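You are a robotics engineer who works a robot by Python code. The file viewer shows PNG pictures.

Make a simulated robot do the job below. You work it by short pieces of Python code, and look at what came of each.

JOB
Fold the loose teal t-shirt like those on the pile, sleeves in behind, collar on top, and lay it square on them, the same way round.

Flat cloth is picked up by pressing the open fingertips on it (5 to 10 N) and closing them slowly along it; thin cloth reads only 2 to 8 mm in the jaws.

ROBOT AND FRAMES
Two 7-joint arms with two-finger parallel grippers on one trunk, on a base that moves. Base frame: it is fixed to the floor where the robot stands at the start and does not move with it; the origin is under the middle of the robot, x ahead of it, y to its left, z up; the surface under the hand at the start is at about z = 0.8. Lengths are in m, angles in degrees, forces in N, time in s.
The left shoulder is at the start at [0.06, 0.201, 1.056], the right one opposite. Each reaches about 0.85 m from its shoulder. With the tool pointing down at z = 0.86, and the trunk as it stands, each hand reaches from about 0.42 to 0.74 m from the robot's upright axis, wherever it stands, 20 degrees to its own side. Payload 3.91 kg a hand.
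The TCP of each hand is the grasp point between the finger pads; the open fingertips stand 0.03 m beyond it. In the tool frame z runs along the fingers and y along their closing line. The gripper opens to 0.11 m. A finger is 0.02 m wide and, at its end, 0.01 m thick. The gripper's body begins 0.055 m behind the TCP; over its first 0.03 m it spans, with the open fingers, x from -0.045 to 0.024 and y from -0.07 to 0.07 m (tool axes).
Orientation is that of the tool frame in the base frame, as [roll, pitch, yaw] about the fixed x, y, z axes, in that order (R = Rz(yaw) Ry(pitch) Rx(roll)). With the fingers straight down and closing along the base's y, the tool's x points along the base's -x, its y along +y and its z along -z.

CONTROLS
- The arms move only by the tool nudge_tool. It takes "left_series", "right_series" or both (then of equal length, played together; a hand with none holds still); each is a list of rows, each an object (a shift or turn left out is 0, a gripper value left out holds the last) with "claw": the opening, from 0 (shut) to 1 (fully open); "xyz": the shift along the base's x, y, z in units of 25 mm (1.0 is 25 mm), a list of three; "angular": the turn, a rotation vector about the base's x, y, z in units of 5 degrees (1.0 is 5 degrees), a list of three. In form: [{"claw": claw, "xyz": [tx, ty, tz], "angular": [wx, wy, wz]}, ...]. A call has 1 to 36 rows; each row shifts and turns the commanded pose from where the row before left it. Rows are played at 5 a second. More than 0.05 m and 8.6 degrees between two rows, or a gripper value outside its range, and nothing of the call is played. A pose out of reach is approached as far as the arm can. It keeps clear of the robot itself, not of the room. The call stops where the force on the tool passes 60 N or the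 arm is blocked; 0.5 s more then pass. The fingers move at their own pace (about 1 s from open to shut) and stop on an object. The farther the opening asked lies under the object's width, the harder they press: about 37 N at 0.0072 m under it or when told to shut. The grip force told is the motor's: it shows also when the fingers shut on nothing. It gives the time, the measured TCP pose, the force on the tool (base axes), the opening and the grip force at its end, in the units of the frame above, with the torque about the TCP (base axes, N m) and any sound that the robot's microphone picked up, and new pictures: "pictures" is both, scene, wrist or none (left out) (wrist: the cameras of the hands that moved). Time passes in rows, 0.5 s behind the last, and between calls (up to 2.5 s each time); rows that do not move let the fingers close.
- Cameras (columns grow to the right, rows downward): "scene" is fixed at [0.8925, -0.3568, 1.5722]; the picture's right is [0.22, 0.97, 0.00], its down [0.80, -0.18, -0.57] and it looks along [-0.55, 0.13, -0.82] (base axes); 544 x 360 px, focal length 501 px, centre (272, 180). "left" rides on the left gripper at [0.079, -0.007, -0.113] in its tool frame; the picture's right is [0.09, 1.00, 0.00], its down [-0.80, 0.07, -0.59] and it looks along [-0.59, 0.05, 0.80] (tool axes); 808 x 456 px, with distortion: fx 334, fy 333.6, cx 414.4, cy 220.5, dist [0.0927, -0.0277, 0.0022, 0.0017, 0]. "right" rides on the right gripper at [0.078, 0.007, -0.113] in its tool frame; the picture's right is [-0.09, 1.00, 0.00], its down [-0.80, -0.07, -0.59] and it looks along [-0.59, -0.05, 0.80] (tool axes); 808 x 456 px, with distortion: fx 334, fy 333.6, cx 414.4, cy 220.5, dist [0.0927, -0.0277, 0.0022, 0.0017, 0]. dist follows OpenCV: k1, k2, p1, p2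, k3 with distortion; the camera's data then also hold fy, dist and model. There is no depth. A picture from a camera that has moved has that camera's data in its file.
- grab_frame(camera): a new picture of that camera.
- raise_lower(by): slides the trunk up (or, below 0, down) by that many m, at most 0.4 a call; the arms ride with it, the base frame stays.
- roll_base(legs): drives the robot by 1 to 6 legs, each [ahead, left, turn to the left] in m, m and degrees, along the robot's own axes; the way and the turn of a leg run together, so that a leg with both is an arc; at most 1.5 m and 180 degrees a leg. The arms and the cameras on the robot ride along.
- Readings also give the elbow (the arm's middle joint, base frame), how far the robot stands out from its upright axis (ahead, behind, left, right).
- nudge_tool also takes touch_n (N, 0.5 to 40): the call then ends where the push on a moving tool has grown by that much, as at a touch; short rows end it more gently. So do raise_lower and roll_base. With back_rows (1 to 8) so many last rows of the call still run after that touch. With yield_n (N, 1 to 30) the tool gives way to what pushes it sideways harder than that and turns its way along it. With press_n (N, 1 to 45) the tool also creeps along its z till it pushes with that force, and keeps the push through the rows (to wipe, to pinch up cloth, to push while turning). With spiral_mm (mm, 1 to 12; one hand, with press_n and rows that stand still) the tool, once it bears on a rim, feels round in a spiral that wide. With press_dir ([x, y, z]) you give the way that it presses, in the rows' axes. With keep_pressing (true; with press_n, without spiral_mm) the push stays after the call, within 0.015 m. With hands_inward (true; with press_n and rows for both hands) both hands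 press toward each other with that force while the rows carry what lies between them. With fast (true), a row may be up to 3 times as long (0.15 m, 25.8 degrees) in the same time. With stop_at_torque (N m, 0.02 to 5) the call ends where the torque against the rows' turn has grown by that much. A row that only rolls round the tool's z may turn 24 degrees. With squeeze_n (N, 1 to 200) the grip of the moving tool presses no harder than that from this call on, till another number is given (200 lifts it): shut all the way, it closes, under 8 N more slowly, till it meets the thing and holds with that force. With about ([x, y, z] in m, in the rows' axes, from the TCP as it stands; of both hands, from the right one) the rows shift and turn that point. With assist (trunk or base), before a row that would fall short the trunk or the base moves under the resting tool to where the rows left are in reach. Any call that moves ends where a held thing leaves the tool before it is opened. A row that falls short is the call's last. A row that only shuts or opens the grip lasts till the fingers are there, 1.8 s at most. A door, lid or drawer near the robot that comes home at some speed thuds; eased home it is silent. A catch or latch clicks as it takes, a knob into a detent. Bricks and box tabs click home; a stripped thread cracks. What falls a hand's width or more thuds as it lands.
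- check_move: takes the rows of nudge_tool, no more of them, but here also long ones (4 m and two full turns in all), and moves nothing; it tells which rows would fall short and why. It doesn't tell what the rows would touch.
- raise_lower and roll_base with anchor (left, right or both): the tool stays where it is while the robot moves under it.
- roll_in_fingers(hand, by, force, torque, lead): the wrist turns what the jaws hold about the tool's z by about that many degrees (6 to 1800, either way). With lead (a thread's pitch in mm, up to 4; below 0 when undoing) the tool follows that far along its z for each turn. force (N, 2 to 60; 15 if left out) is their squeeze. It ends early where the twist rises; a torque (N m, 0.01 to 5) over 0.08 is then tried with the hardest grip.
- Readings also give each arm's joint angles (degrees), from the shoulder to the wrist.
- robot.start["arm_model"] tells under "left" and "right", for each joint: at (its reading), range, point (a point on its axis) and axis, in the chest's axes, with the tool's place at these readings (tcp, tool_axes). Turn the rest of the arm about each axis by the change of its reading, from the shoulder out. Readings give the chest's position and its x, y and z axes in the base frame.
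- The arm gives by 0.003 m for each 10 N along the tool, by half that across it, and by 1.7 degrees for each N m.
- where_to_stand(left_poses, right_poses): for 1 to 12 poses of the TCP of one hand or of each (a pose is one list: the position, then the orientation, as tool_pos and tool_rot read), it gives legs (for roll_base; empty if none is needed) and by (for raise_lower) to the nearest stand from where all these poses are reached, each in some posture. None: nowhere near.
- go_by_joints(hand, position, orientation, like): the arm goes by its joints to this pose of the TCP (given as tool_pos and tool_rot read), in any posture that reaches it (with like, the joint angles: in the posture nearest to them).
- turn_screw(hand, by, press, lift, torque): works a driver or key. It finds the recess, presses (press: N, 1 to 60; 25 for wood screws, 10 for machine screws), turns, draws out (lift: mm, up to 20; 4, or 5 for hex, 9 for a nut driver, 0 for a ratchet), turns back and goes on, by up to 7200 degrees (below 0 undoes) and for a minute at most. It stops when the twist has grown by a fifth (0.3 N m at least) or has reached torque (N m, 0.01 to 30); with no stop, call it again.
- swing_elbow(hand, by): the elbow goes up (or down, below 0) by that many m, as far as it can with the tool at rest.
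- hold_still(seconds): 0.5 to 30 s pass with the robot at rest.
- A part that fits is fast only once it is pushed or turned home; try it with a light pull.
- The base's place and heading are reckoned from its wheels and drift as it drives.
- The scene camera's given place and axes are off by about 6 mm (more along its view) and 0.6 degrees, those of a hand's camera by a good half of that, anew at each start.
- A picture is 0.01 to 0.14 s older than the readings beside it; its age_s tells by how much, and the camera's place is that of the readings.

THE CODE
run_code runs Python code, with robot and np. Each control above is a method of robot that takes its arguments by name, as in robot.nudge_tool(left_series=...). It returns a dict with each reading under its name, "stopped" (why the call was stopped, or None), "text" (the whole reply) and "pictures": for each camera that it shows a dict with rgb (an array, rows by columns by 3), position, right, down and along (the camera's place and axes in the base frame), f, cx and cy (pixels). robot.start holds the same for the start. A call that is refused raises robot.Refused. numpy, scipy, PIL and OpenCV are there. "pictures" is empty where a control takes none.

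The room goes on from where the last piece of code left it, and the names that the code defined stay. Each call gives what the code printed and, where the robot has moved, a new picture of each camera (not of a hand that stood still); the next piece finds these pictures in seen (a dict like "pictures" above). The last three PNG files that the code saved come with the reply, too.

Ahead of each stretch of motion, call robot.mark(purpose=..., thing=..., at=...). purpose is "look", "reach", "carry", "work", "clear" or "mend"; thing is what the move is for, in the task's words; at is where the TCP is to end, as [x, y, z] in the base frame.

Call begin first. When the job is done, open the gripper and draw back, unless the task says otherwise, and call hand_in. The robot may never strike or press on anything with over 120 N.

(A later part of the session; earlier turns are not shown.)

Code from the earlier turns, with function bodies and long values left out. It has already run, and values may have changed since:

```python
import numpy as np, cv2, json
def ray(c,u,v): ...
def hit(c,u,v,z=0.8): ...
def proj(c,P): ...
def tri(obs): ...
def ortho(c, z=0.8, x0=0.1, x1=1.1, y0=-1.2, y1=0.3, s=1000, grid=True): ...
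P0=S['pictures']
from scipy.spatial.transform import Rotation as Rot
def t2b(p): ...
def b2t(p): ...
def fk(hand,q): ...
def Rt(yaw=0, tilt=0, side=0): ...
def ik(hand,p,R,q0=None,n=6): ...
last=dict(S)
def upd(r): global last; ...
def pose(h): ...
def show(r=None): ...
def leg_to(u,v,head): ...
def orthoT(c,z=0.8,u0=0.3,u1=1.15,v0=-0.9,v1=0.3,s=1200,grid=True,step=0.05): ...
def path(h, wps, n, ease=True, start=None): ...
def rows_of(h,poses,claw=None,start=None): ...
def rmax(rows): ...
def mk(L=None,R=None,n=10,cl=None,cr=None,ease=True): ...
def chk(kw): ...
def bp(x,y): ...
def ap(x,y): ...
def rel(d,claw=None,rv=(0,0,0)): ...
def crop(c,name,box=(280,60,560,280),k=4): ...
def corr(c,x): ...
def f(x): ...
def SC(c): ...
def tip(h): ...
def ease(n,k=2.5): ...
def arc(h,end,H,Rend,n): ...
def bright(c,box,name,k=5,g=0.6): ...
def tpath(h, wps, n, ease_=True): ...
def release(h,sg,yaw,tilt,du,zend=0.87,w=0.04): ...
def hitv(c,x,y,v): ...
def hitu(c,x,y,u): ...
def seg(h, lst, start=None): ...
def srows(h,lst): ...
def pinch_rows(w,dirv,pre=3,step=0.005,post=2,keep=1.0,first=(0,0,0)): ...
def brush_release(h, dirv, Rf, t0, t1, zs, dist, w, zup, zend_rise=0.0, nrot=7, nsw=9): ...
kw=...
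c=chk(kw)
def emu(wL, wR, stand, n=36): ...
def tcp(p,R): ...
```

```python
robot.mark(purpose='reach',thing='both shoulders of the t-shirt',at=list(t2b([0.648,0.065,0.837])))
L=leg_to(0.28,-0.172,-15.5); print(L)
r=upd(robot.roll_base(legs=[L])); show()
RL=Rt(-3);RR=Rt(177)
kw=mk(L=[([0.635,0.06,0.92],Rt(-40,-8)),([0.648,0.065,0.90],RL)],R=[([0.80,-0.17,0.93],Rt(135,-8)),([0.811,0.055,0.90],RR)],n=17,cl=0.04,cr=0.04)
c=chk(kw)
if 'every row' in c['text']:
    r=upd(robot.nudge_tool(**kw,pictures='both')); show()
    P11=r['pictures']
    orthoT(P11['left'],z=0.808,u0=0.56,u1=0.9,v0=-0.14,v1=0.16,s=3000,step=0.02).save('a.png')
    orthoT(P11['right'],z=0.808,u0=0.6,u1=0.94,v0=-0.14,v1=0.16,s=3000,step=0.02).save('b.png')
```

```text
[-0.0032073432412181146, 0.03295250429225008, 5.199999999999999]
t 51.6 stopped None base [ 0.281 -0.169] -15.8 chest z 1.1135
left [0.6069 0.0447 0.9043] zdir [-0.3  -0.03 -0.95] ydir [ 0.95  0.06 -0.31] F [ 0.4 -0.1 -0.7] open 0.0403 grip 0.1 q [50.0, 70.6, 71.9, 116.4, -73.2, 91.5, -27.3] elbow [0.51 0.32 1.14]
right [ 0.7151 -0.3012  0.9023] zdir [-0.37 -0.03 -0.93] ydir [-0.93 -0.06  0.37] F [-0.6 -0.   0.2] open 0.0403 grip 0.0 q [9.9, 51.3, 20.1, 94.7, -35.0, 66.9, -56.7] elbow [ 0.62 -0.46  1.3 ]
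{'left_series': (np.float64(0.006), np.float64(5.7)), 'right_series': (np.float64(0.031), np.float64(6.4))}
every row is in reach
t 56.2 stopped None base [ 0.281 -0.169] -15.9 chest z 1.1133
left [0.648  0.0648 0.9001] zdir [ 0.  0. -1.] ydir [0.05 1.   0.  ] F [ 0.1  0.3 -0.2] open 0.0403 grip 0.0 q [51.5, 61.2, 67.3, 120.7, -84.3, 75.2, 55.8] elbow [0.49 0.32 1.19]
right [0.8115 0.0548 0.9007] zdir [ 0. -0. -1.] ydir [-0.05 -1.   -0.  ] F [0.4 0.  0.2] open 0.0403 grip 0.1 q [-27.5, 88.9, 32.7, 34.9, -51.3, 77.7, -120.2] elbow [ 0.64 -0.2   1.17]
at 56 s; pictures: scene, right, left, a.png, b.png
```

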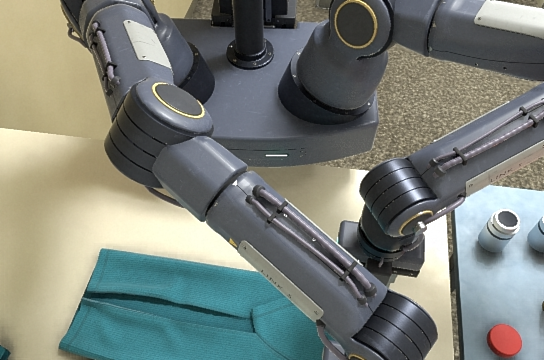

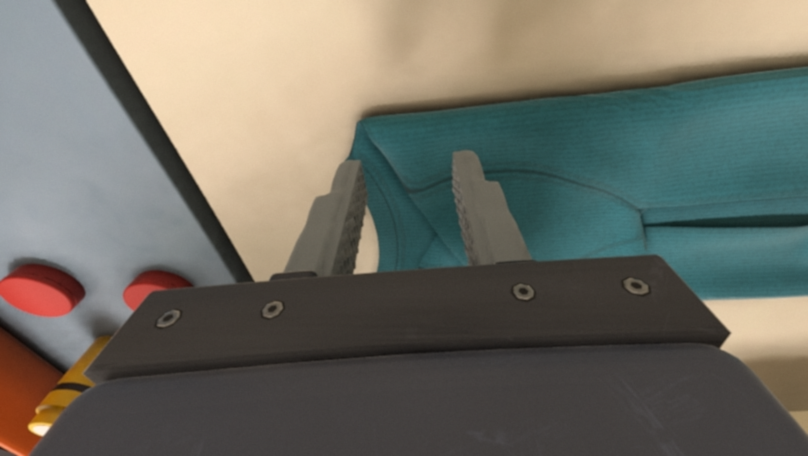

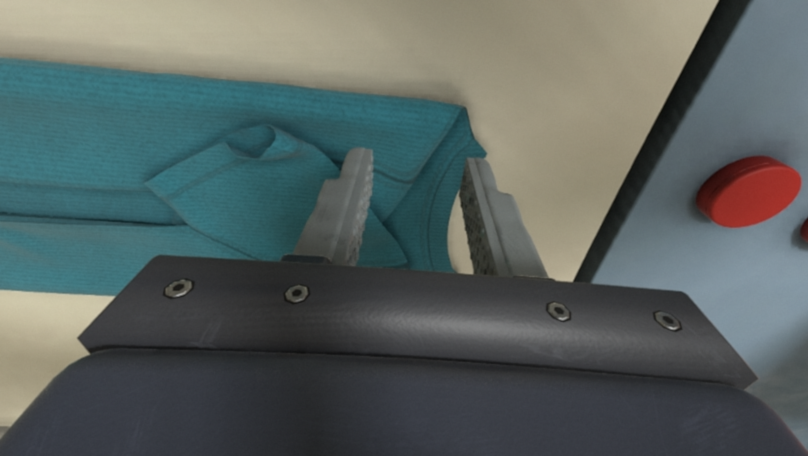

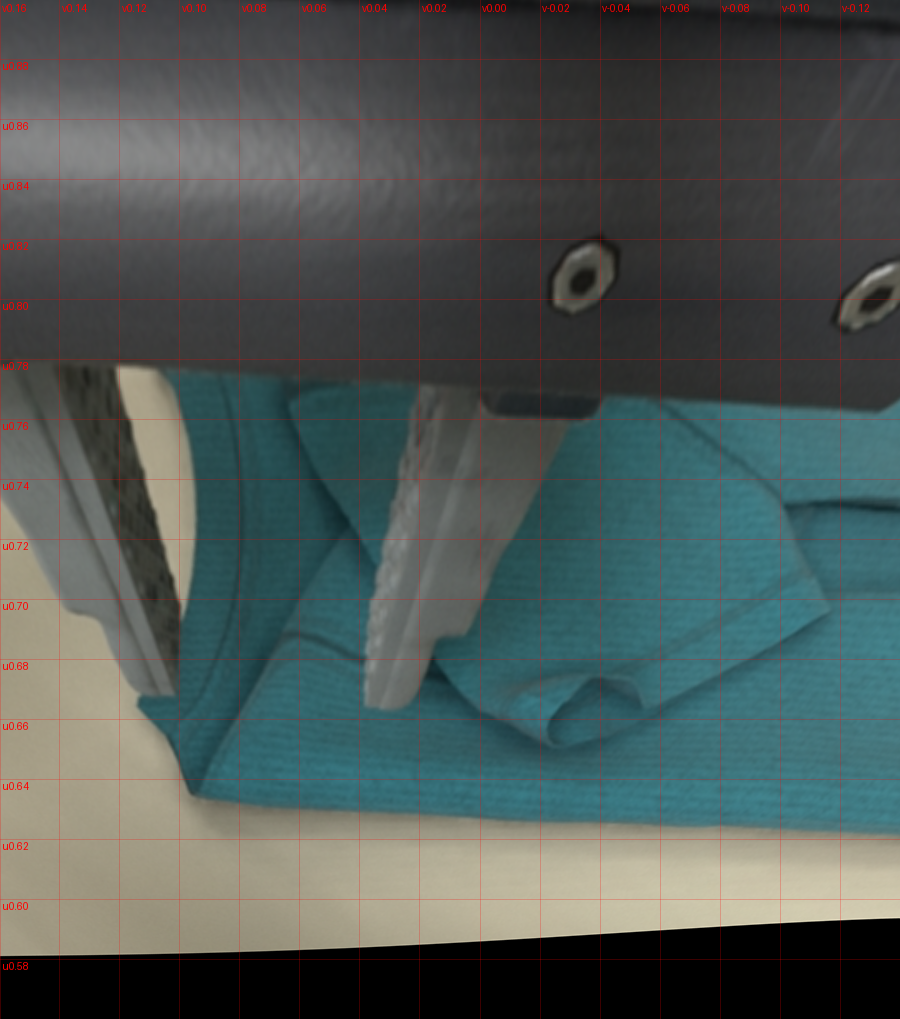

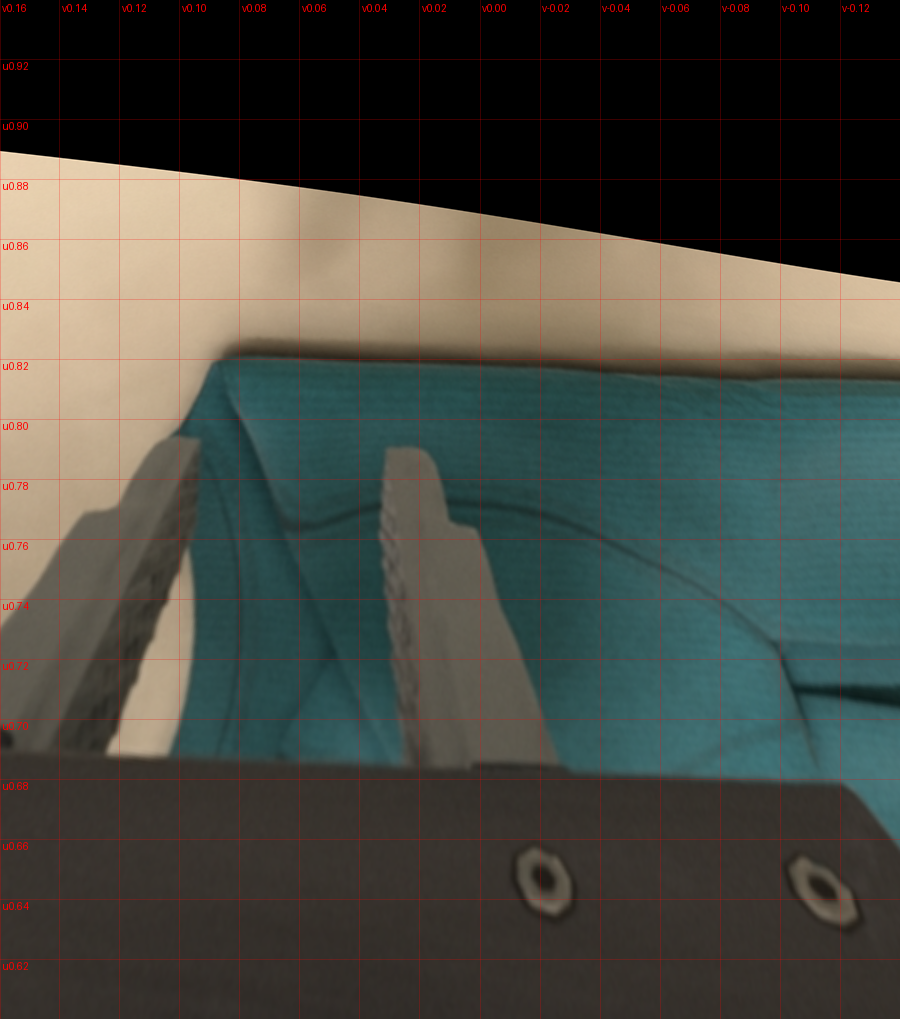

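```python
kw=mk(L=[([0.649,0.062,0.841],RL)],R=[([0.807,0.055,0.841],RR)],n=6,cl=0.04,cr=0.04)
c=chk(kw)
if 'every row' in c['text']:
    r=upd(robot.nudge_tool(**kw,pictures='wrist')); show()
    crop(r['pictures']['left'],'a.png',k=3);crop(r['pictures']['right'],'b.png',k=3)
```

```text
{'left_series': (np.float64(0.015), np.float64(0.0)), 'right_series': (np.float64(0.015), np.float64(0.0))}
every row is in reach
t 57.7 stopped None base [ 0.281 -0.169] -15.9 chest z 1.1133
left [0.649  0.0617 0.8407] zdir [ 0.  0. -1.] ydir [0.05 1.   0.  ] F [0.3 0.2 0.1] open 0.0403 grip 0.1 q [50.9, 68.9, 59.6, 119.1, -94.4, 72.1, 58.2] elbow [0.5  0.32 1.14]
right [0.8065 0.0551 0.8405] zdir [ 0. -0. -1.] ydir [-0.05 -1.   -0.  ] F [-0.2  0.  -0.1] open 0.0403 grip 0.1 q [-26.5, 94.1, 31.0, 34.8, -52.2, 72.1, -119.7] elbow [ 0.64 -0.2   1.14]
at 58 s; pictures: scene, right, left, a.png, b.png
```

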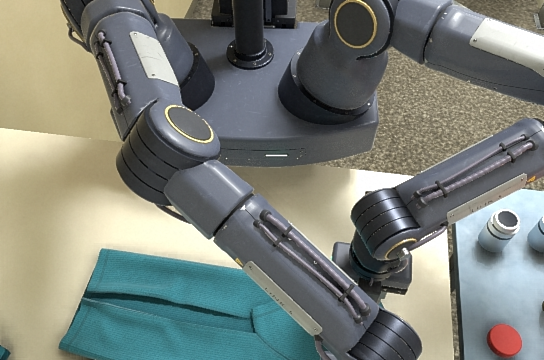

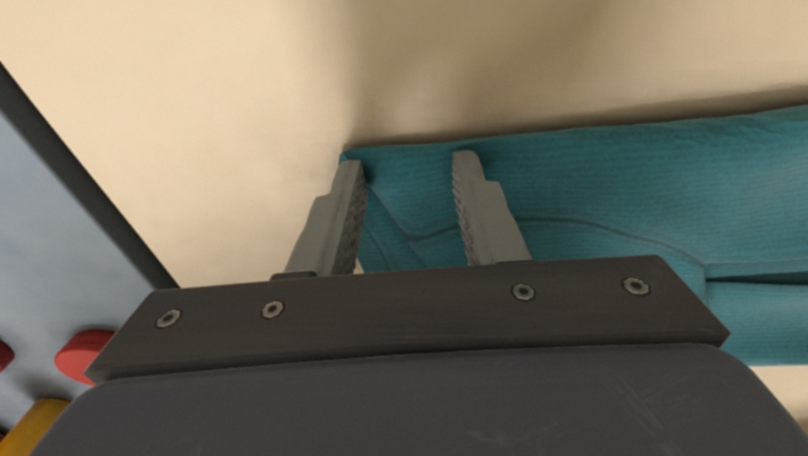

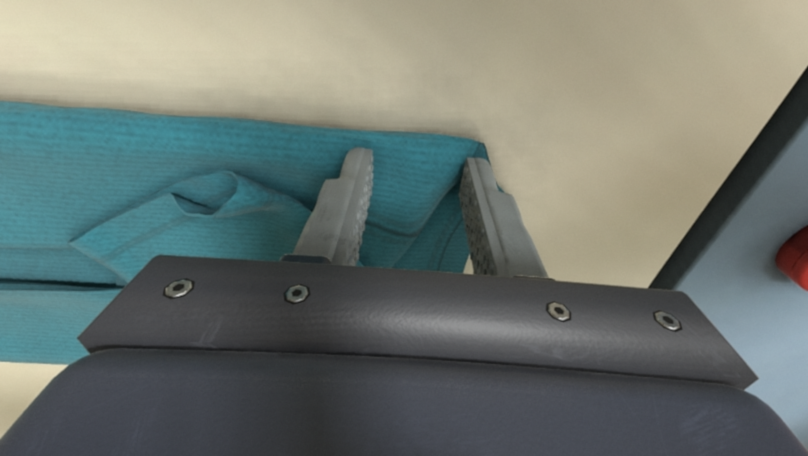

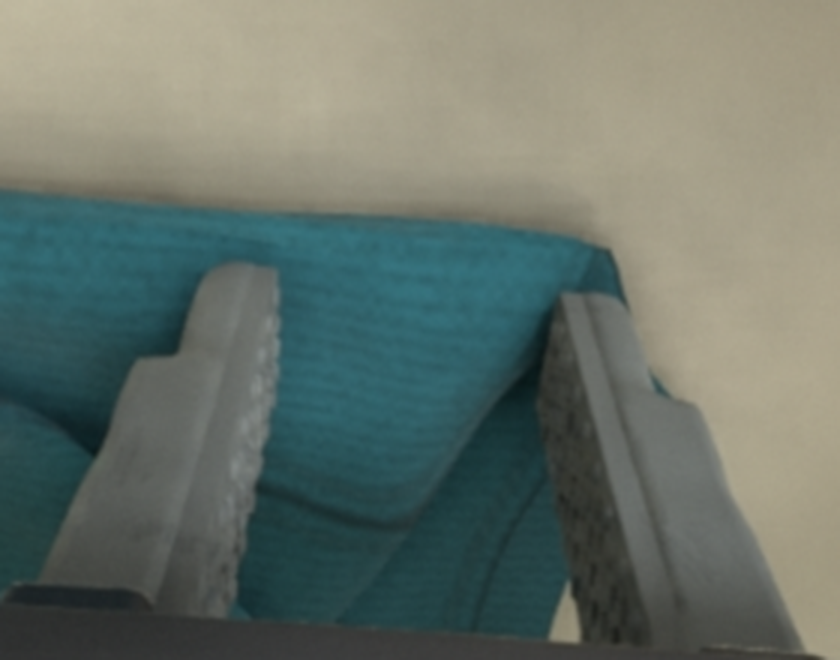

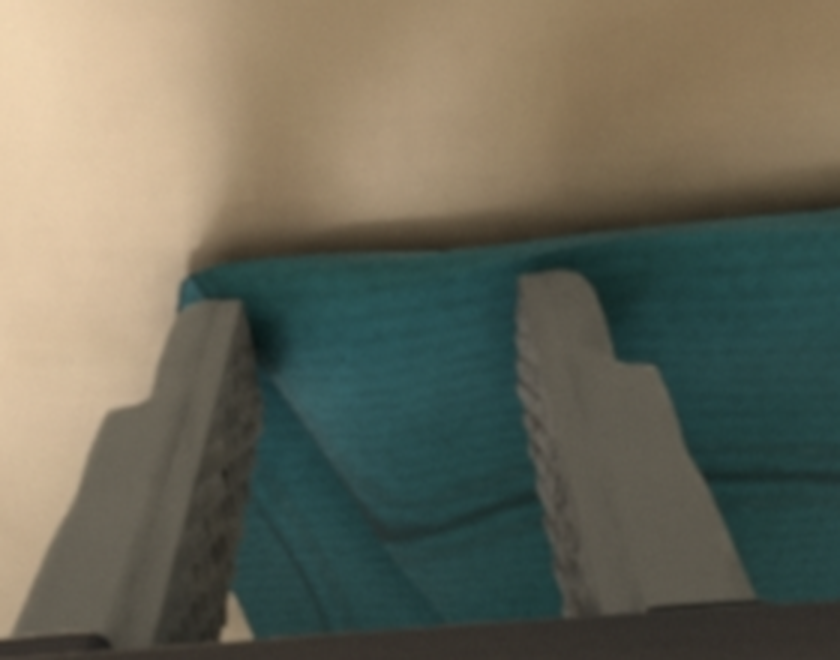

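```python
A=np.array([-np.sin(np.radians(3)),-np.cos(np.radians(3)),0])
r=upd(robot.nudge_tool(left_series=pinch_rows(0.04,A,pre=5,first=(0,-0.002,-0.003),keep=0.93,post=3),right_series=pinch_rows(0.04,A,pre=5,first=(0,0,-0.003),keep=0.93,post=3),press_n=7,pictures='both')); show()
crop(r['pictures']['left'],'a.png',k=3);crop(r['pictures']['right'],'b.png',k=3)
orthoT(SC(r['pictures']['scene']),z=0.808,u0=0.55,u1=0.86,v0=-0.46,v1=0.18,s=2000,step=0.02).save('c.png')
```

```text
t 61.6 stopped None base [ 0.281 -0.169] -15.9 chest z 1.1134
left [0.6484 0.0441 0.8344] zdir [ 0.01 -0.   -1.  ] ydir [0.06 1.   0.  ] F [1.6 1.8 7.2] open 0.0041 grip 36.4 q [48.1, 70.5, 58.1, 119.2, -96.0, 71.7, 61.4] elbow [0.52 0.31 1.14]
right [0.8058 0.0407 0.8346] zdir [-0.  0. -1.] ydir [-0.06 -1.   -0.  ] F [-1.1  1.2  7.3] open 0.0049 grip 22.8 q [-24.2, 92.5, 30.2, 39.4, -52.3, 70.0, -118.5] elbow [ 0.65 -0.21  1.15]
at 62 s; pictures: scene, right, left, a.png, b.png, c.png
```

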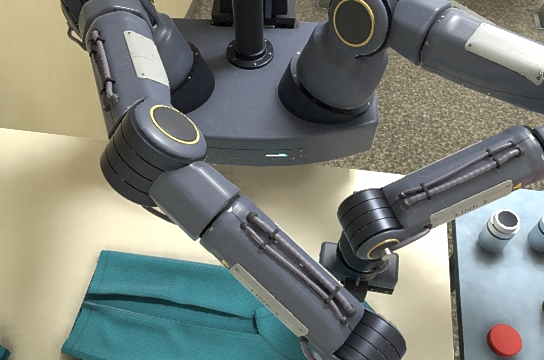

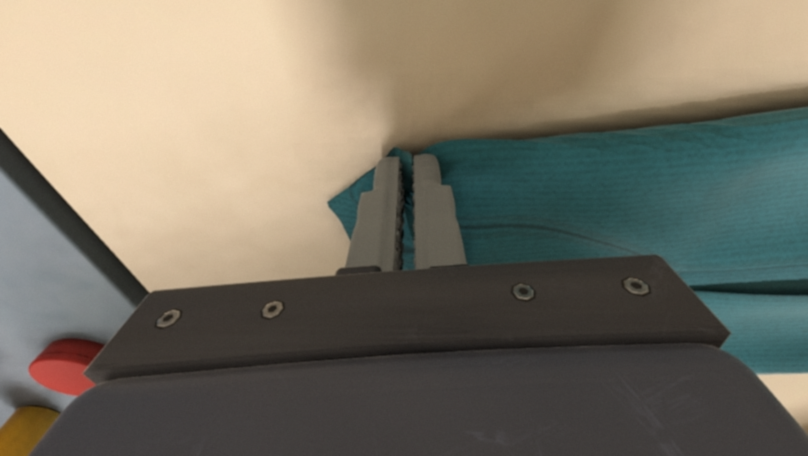

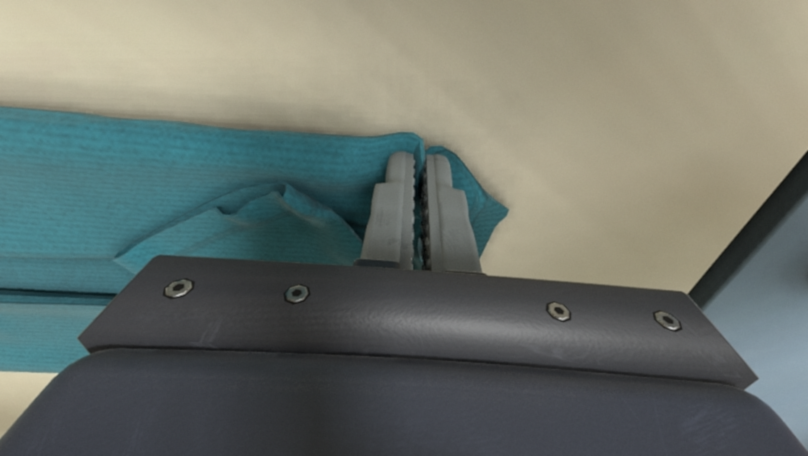

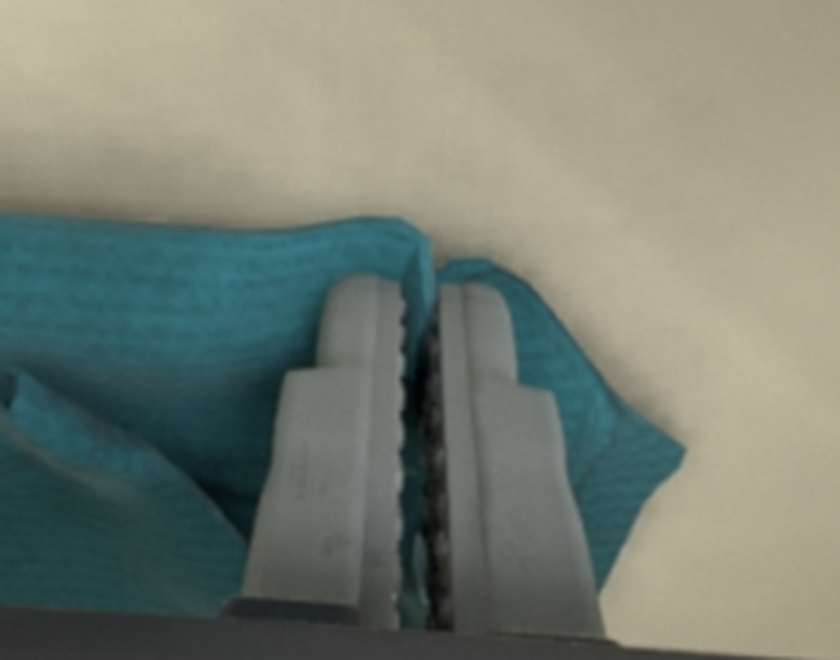

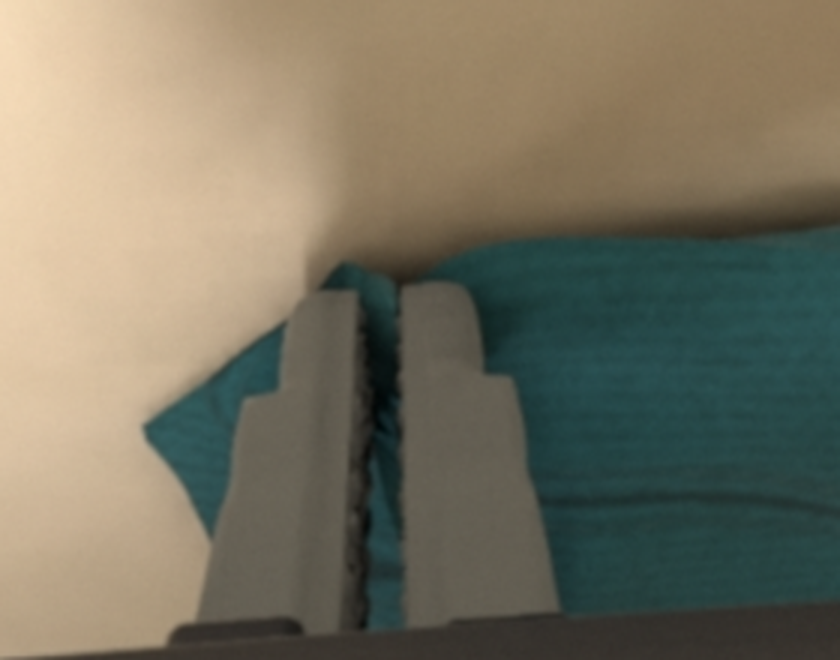

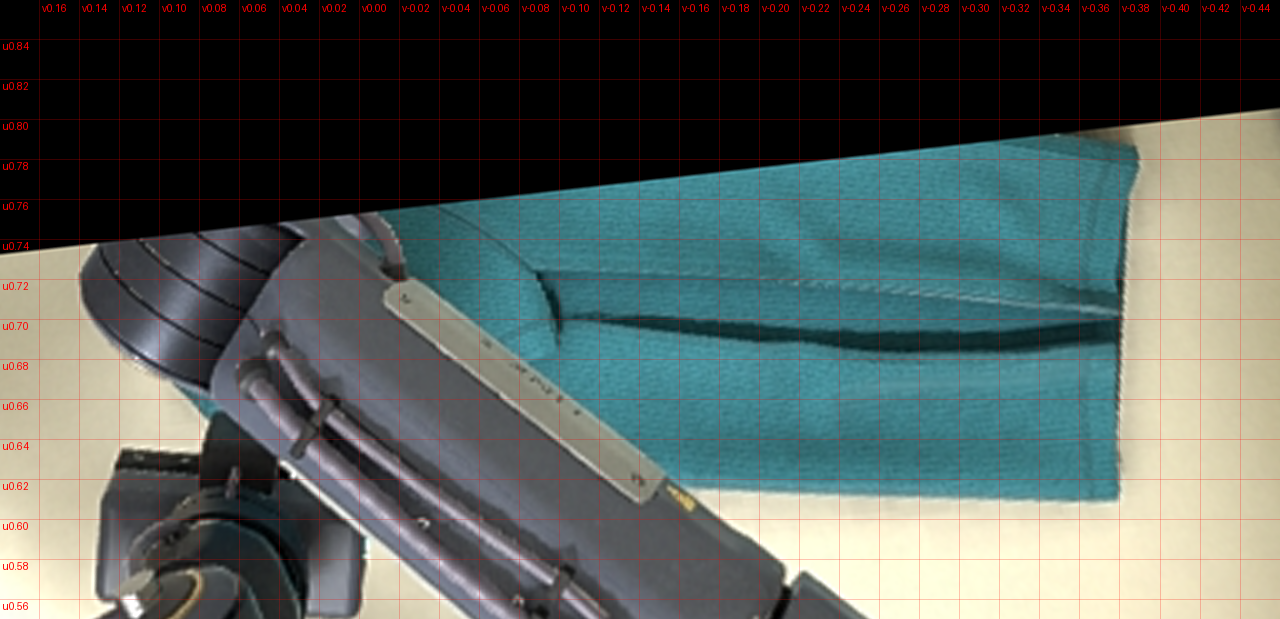

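```python
def fold_path(h,end,yaw,n):
    p0=tip(h); end=np.array(end,float)
    fr=[0,0.05,0.2,0.45,0.7,0.88]; hz=[0,0.045,0.10,0.125,0.10,0.058]; sd=[0,0,5,14,22,28]
    wps=[]
    for a,z,s in list(zip(fr,hz,sd))[1:]:
        p=p0+(end-p0)*a; p[2]=p0[2]+z; wps.append((p,Rt(yaw,0,s)))
    return tpath(h,wps,n)
n=22
aL=fold_path('left',[0.625,-0.33,0.825],-3.5,n); aR=fold_path('right',[0.782,-0.34,0.825],176.5,n)
kw=dict(left_series=rows_of('left',aL,0),right_series=rows_of('right',aR,0))
c=chk(kw)
if 'every row' in c['text']:
    robot.mark(purpose='work',thing='collar half of the t-shirt, folded over onto the hem',at=list(t2b([0.625,-0.345,0.85])))
    r=upd(robot.nudge_tool(**kw,pictures='both')); show()
    P12=r['pictures']
    orthoT(P12['left'],z=0.806,u0=0.54,u1=0.86,v0=-0.46,v1=-0.06,s=2500,step=0.02).save('a.png')
    orthoT(P12['right'],z=0.806,u0=0.54,u1=0.86,v0=-0.46,v1=-0.06,s=2500,step=0.02).save('b.png')
```

```text
{'left_series': (np.float64(0.022), np.float64(1.9)), 'right_series': (np.float64(0.022), np.float64(1.9))}
every row is in reach
t 67.1 stopped None base [ 0.281 -0.169] -15.9 chest z 1.1138
left [ 0.6273 -0.2987  0.8868] zdir [-0.01  0.47 -0.88] ydir [0.06 0.88 0.47] F [ 0.1  0.6 -0.6] open 0.0035 grip 36.8 q [-28.9, 90.1, 49.0, 72.4, -72.5, 99.0, 87.4] elbow [ 0.63 -0.1   1.17]
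right [ 0.7845 -0.3095  0.8859] zdir [ 0.    0.47 -0.89] ydir [-0.06 -0.88 -0.46] F [0.1 0.4 0.4] open 0.0041 grip 36.6 q [40.8, 56.8, 44.8, 96.8, -43.0, 44.1, -151.6] elbow [ 0.58 -0.59  1.22]
at 67 s; pictures: scene, right, left, a.png, b.png
```

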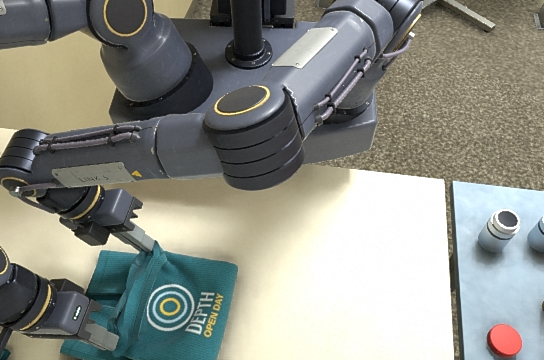

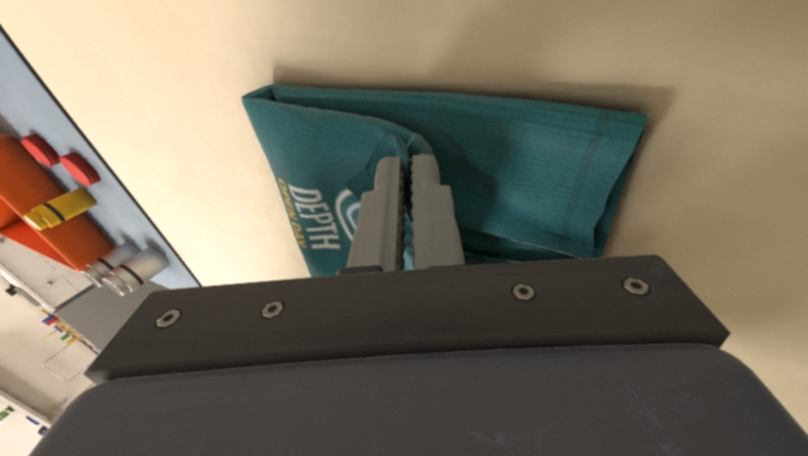

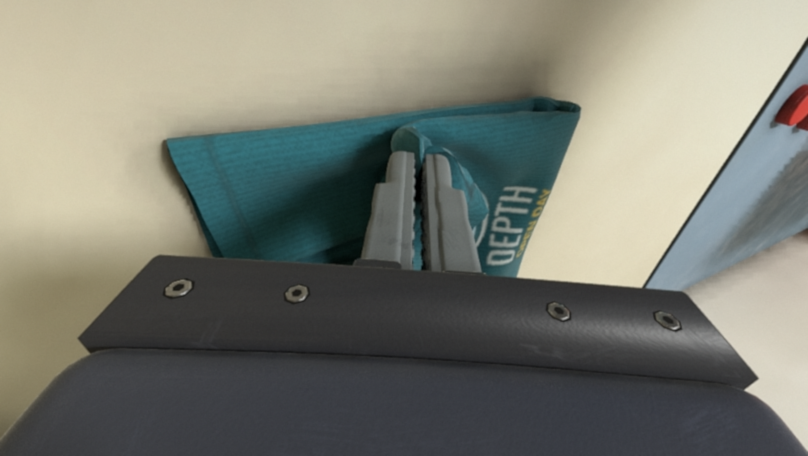

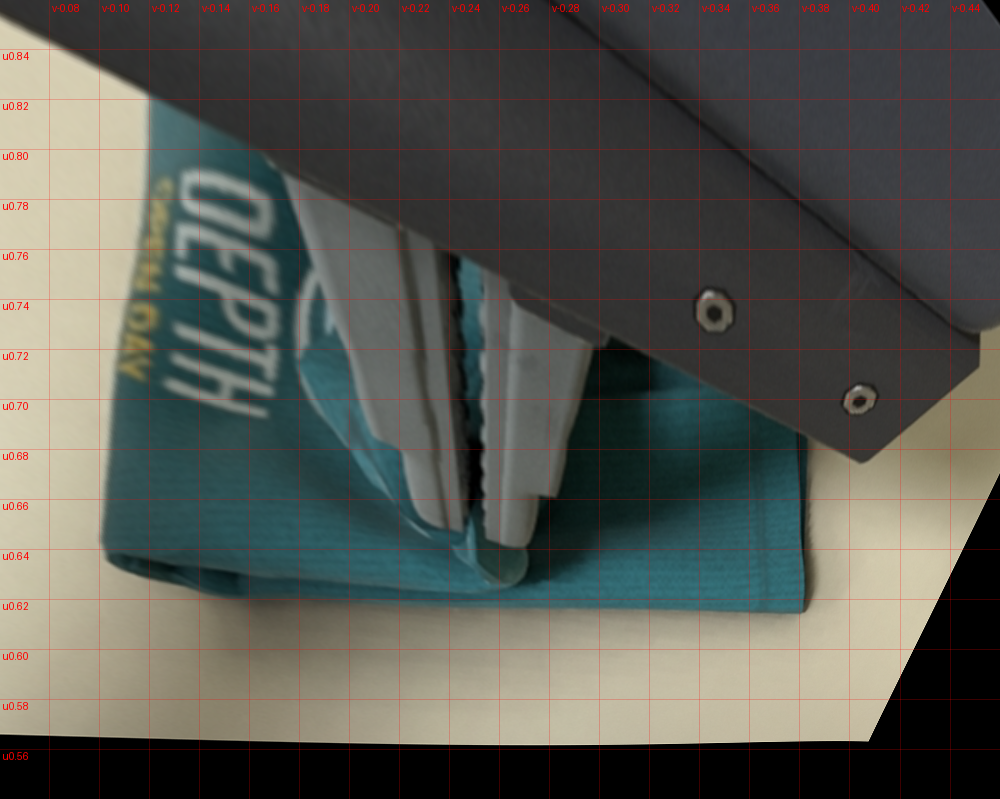

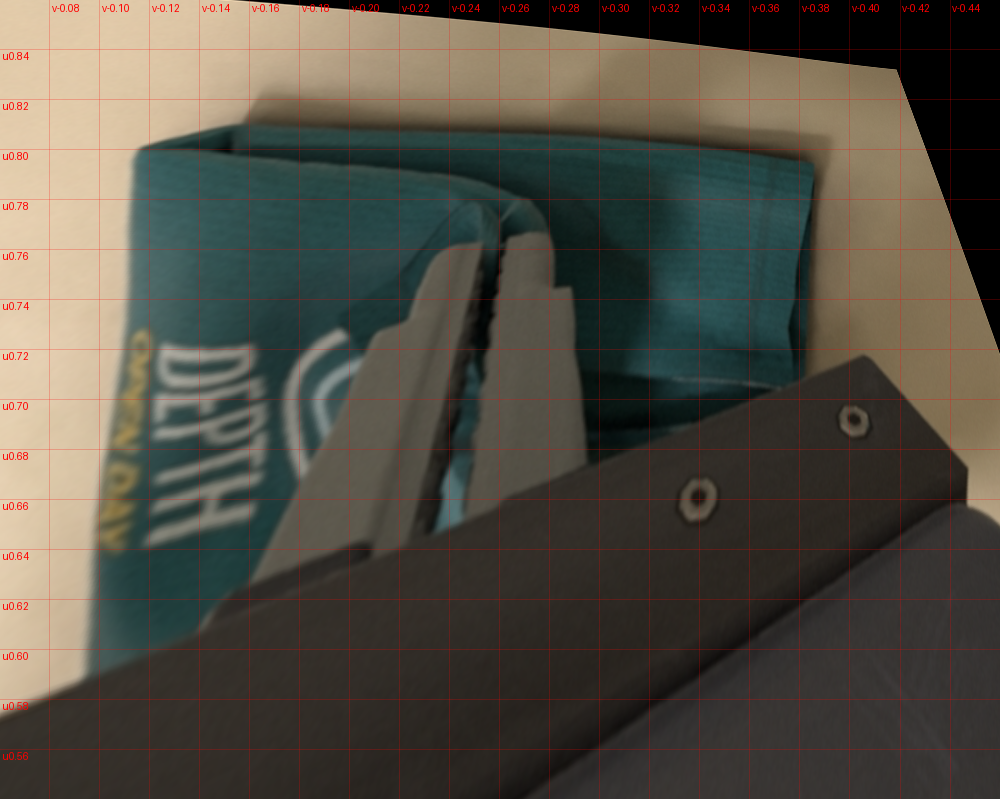

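```python
n=7
aL=tpath('left',[([0.626,-0.312,0.841],Rt(-3,0,30)),([0.626,-0.326,0.827],Rt(-3,0,30))],n); aR=tpath('right',[([0.784,-0.320,0.841],Rt(177,0,30)),([0.784,-0.333,0.827],Rt(177,0,30))],n)
kw=dict(left_series=rows_of('left',aL,0),right_series=rows_of('right',aR,0))
c=chk(kw)
if 'every row' in c['text']:
    r=upd(robot.nudge_tool(**kw,pictures='both')); show()
    P13=r['pictures']
    orthoT(SC(P13['scene']),z=0.82,u0=0.55,u1=0.86,v0=-0.46,v1=-0.06,s=2500,step=0.02).save('c.png')
    crop(P13['left'],'a.png',(200,40,680,280),k=3);crop(P13['right'],'b.png',(180,40,660,280),k=3)
```

```text
{'left_series': (np.float64(0.011), np.float64(0.7)), 'right_series': (np.float64(0.011), np.float64(0.8))}
every row is in reach
t 68.9 stopped None base [ 0.281 -0.169] -15.9 chest z 1.1135
left [ 0.6262 -0.3411  0.8534] zdir [-0.    0.5  -0.87] ydir [0.05 0.87 0.5 ] F [ 0.1  0.1 -0.3] open 0.0035 grip 37.1 q [-36.4, 97.9, 47.6, 58.2, -73.5, 100.0, 84.0] elbow [ 0.61 -0.15  1.14]
right [ 0.7842 -0.3484  0.8535] zdir [-0.    0.51 -0.86] ydir [-0.05 -0.86 -0.5 ] F [-0.4  0.5  0.7] open 0.0041 grip 37.1 q [47.8, 61.1, 45.6, 93.9, -42.6, 44.9, -160.7] elbow [ 0.57 -0.61  1.19]
at 69 s; pictures: scene, right, left, c.png, a.png, b.png
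```

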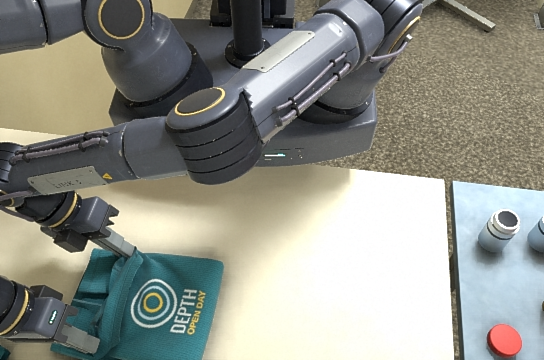

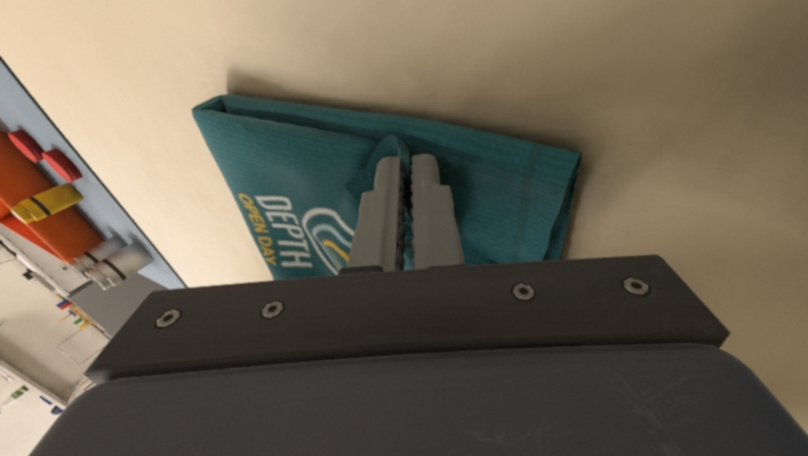

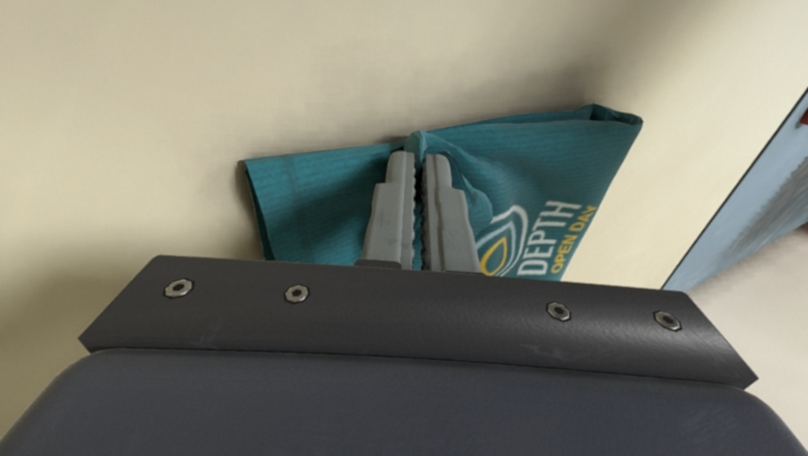

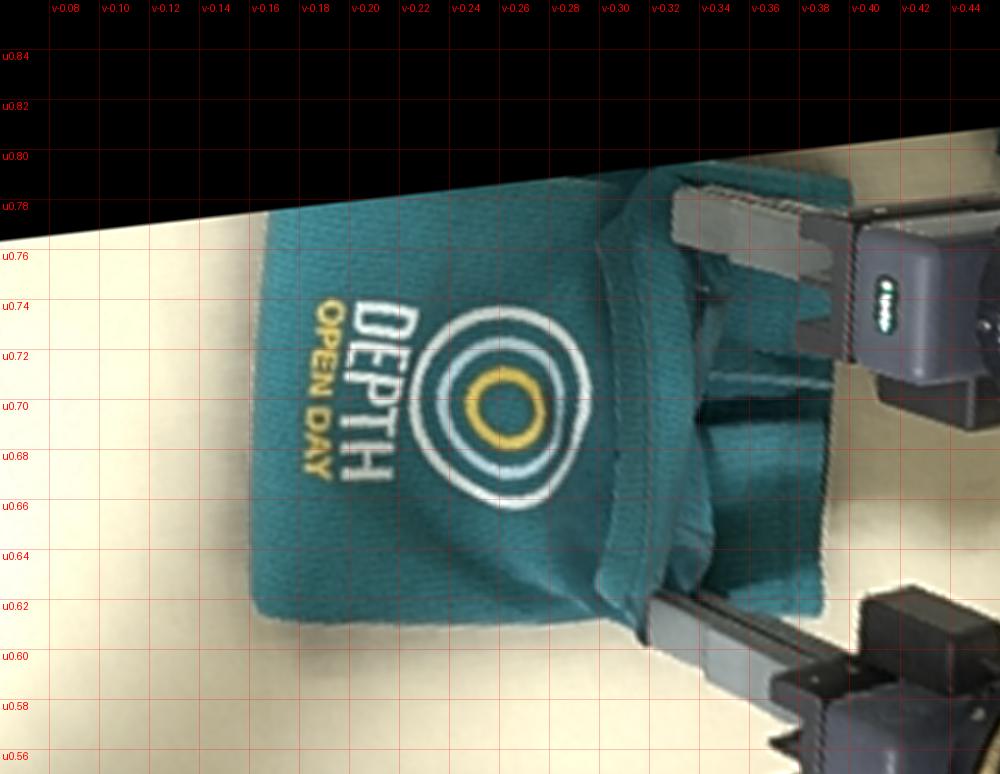

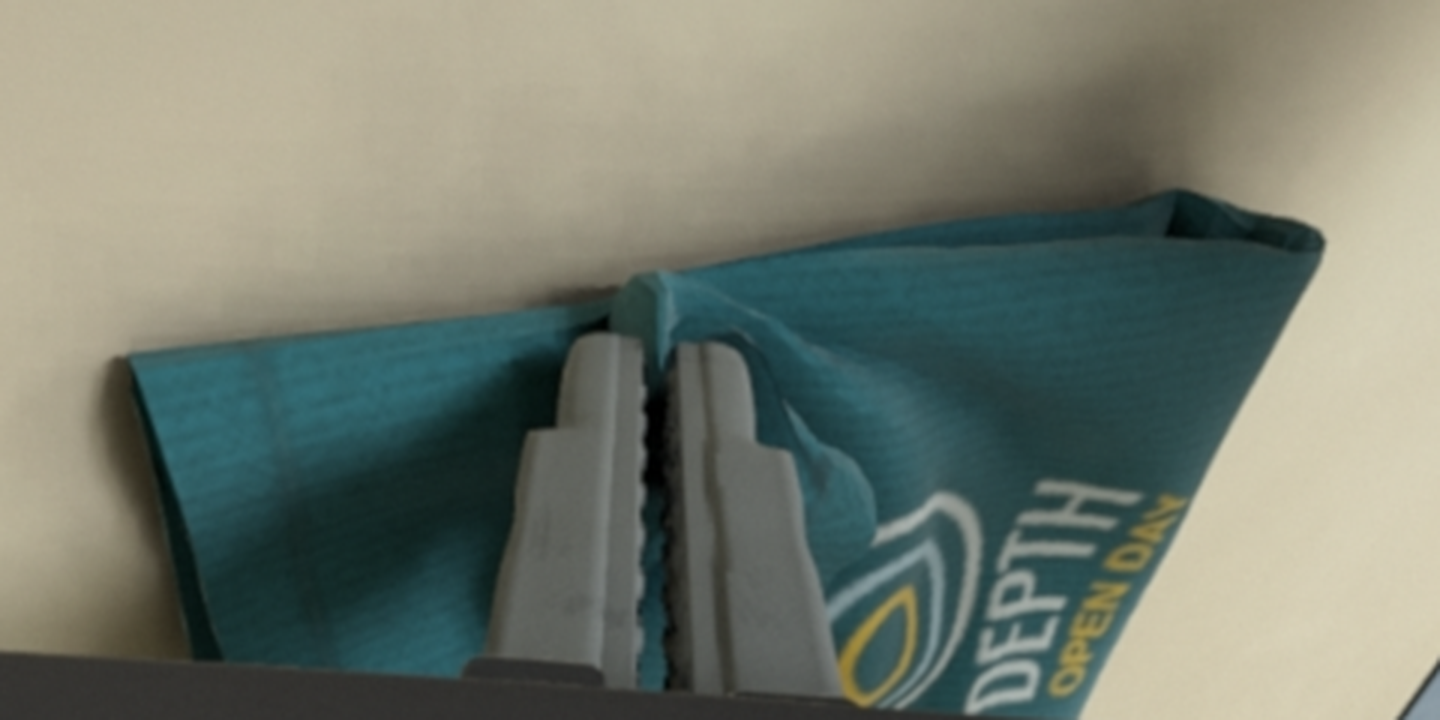

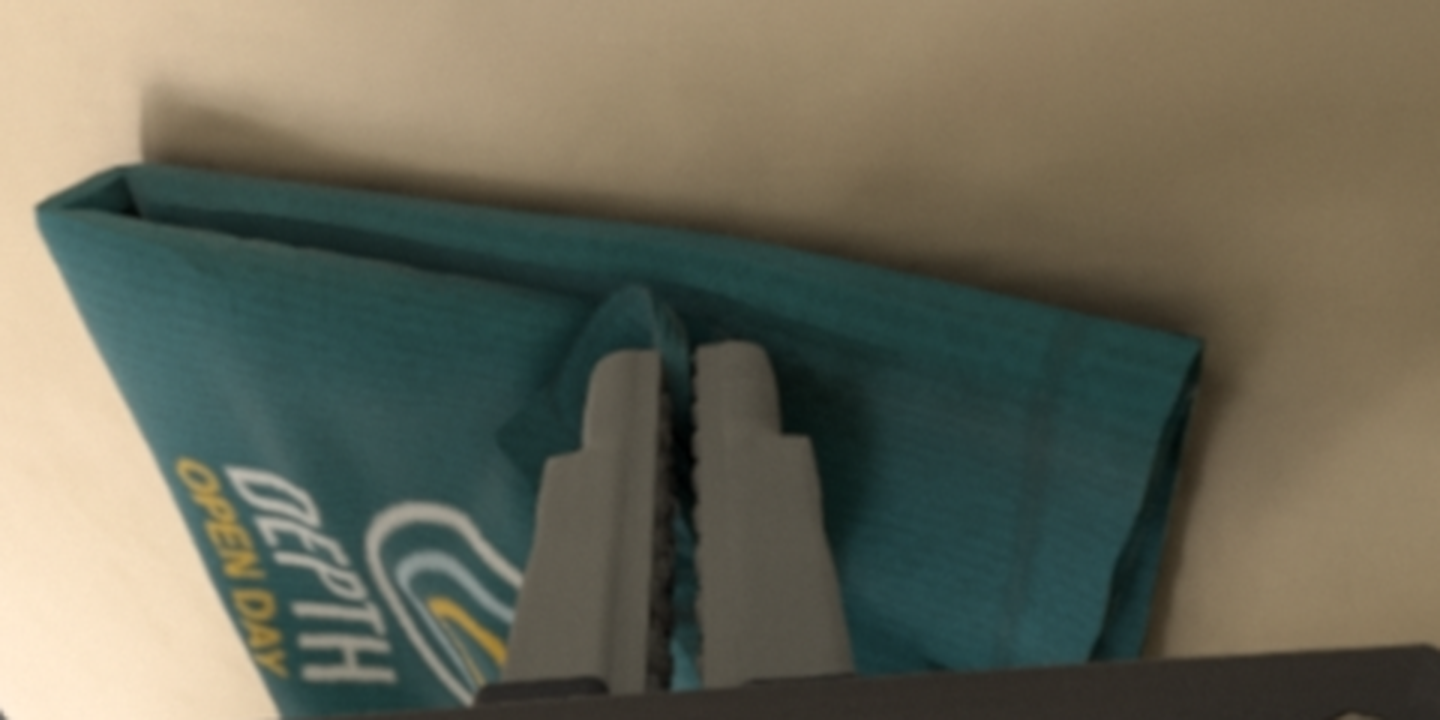

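```python
kw=dict(left_series=brush_release('left',A,lambda t:Rt(-3,0,t),30,-15,0.823,0.075,0.03,0.055,-0.003,nrot=8,nsw=12),
        right_series=brush_release('right',A,lambda t:Rt(177,0,t),30,-15,0.823,0.075,0.03,0.055,-0.003,nrot=8,nsw=12))
c=chk(kw)
if 'every row' in c['text']:
    robot.mark(purpose='work',thing='collar of the t-shirt, let go and brushed flat',at=list(t2b([0.622,-0.405,0.91])))
    r=upd(robot.nudge_tool(**kw,pictures='both')); show()
    P14=r['pictures']
    orthoT(SC(P14['scene']),z=0.82,u0=0.55,u1=0.86,v0=-0.5,v1=-0.1,s=2500,step=0.02).save('c.png')
    orthoT(P14['left'],z=0.82,u0=0.55,u1=0.86,v0=-0.5,v1=-0.1,s=2500,step=0.02).save('a.png')
    orthoT(P14['right'],z=0.82,u0=0.55,u1=0.86,v0=-0.5,v1=-0.1,s=2500,step=0.02).save('b.png')
```

```text
{'left_series': (np.float64(0.025), np.float64(6.9)), 'right_series': (np.float64(0.025), np.float64(6.9))}
every row is in reach
t 74.0 stopped None base [ 0.281 -0.169] -15.9 chest z 1.1128
left [ 0.6219 -0.4063  0.9071] zdir [-0.   -0.26 -0.97] ydir [ 0.05  0.97 -0.26] F [ 0.5 -0.1  0. ] open 0.0296 grip 0.0 q [-19.8, 88.3, 59.5, 83.2, -81.9, 65.0, 93.1] elbow [ 0.65 -0.05  1.16]
right [ 0.7805 -0.413   0.9071] zdir [ 0.   -0.26 -0.97] ydir [-0.05 -0.97  0.26] F [-0.6  0.5 -0.4] open 0.0302 grip 0.1 q [18.4, 45.1, 21.3, 98.7, -63.3, 58.9, -130.9] elbow [ 0.59 -0.5   1.31]
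at 74 s; pictures: scene, right, left, c.png, a.png, b.png
```

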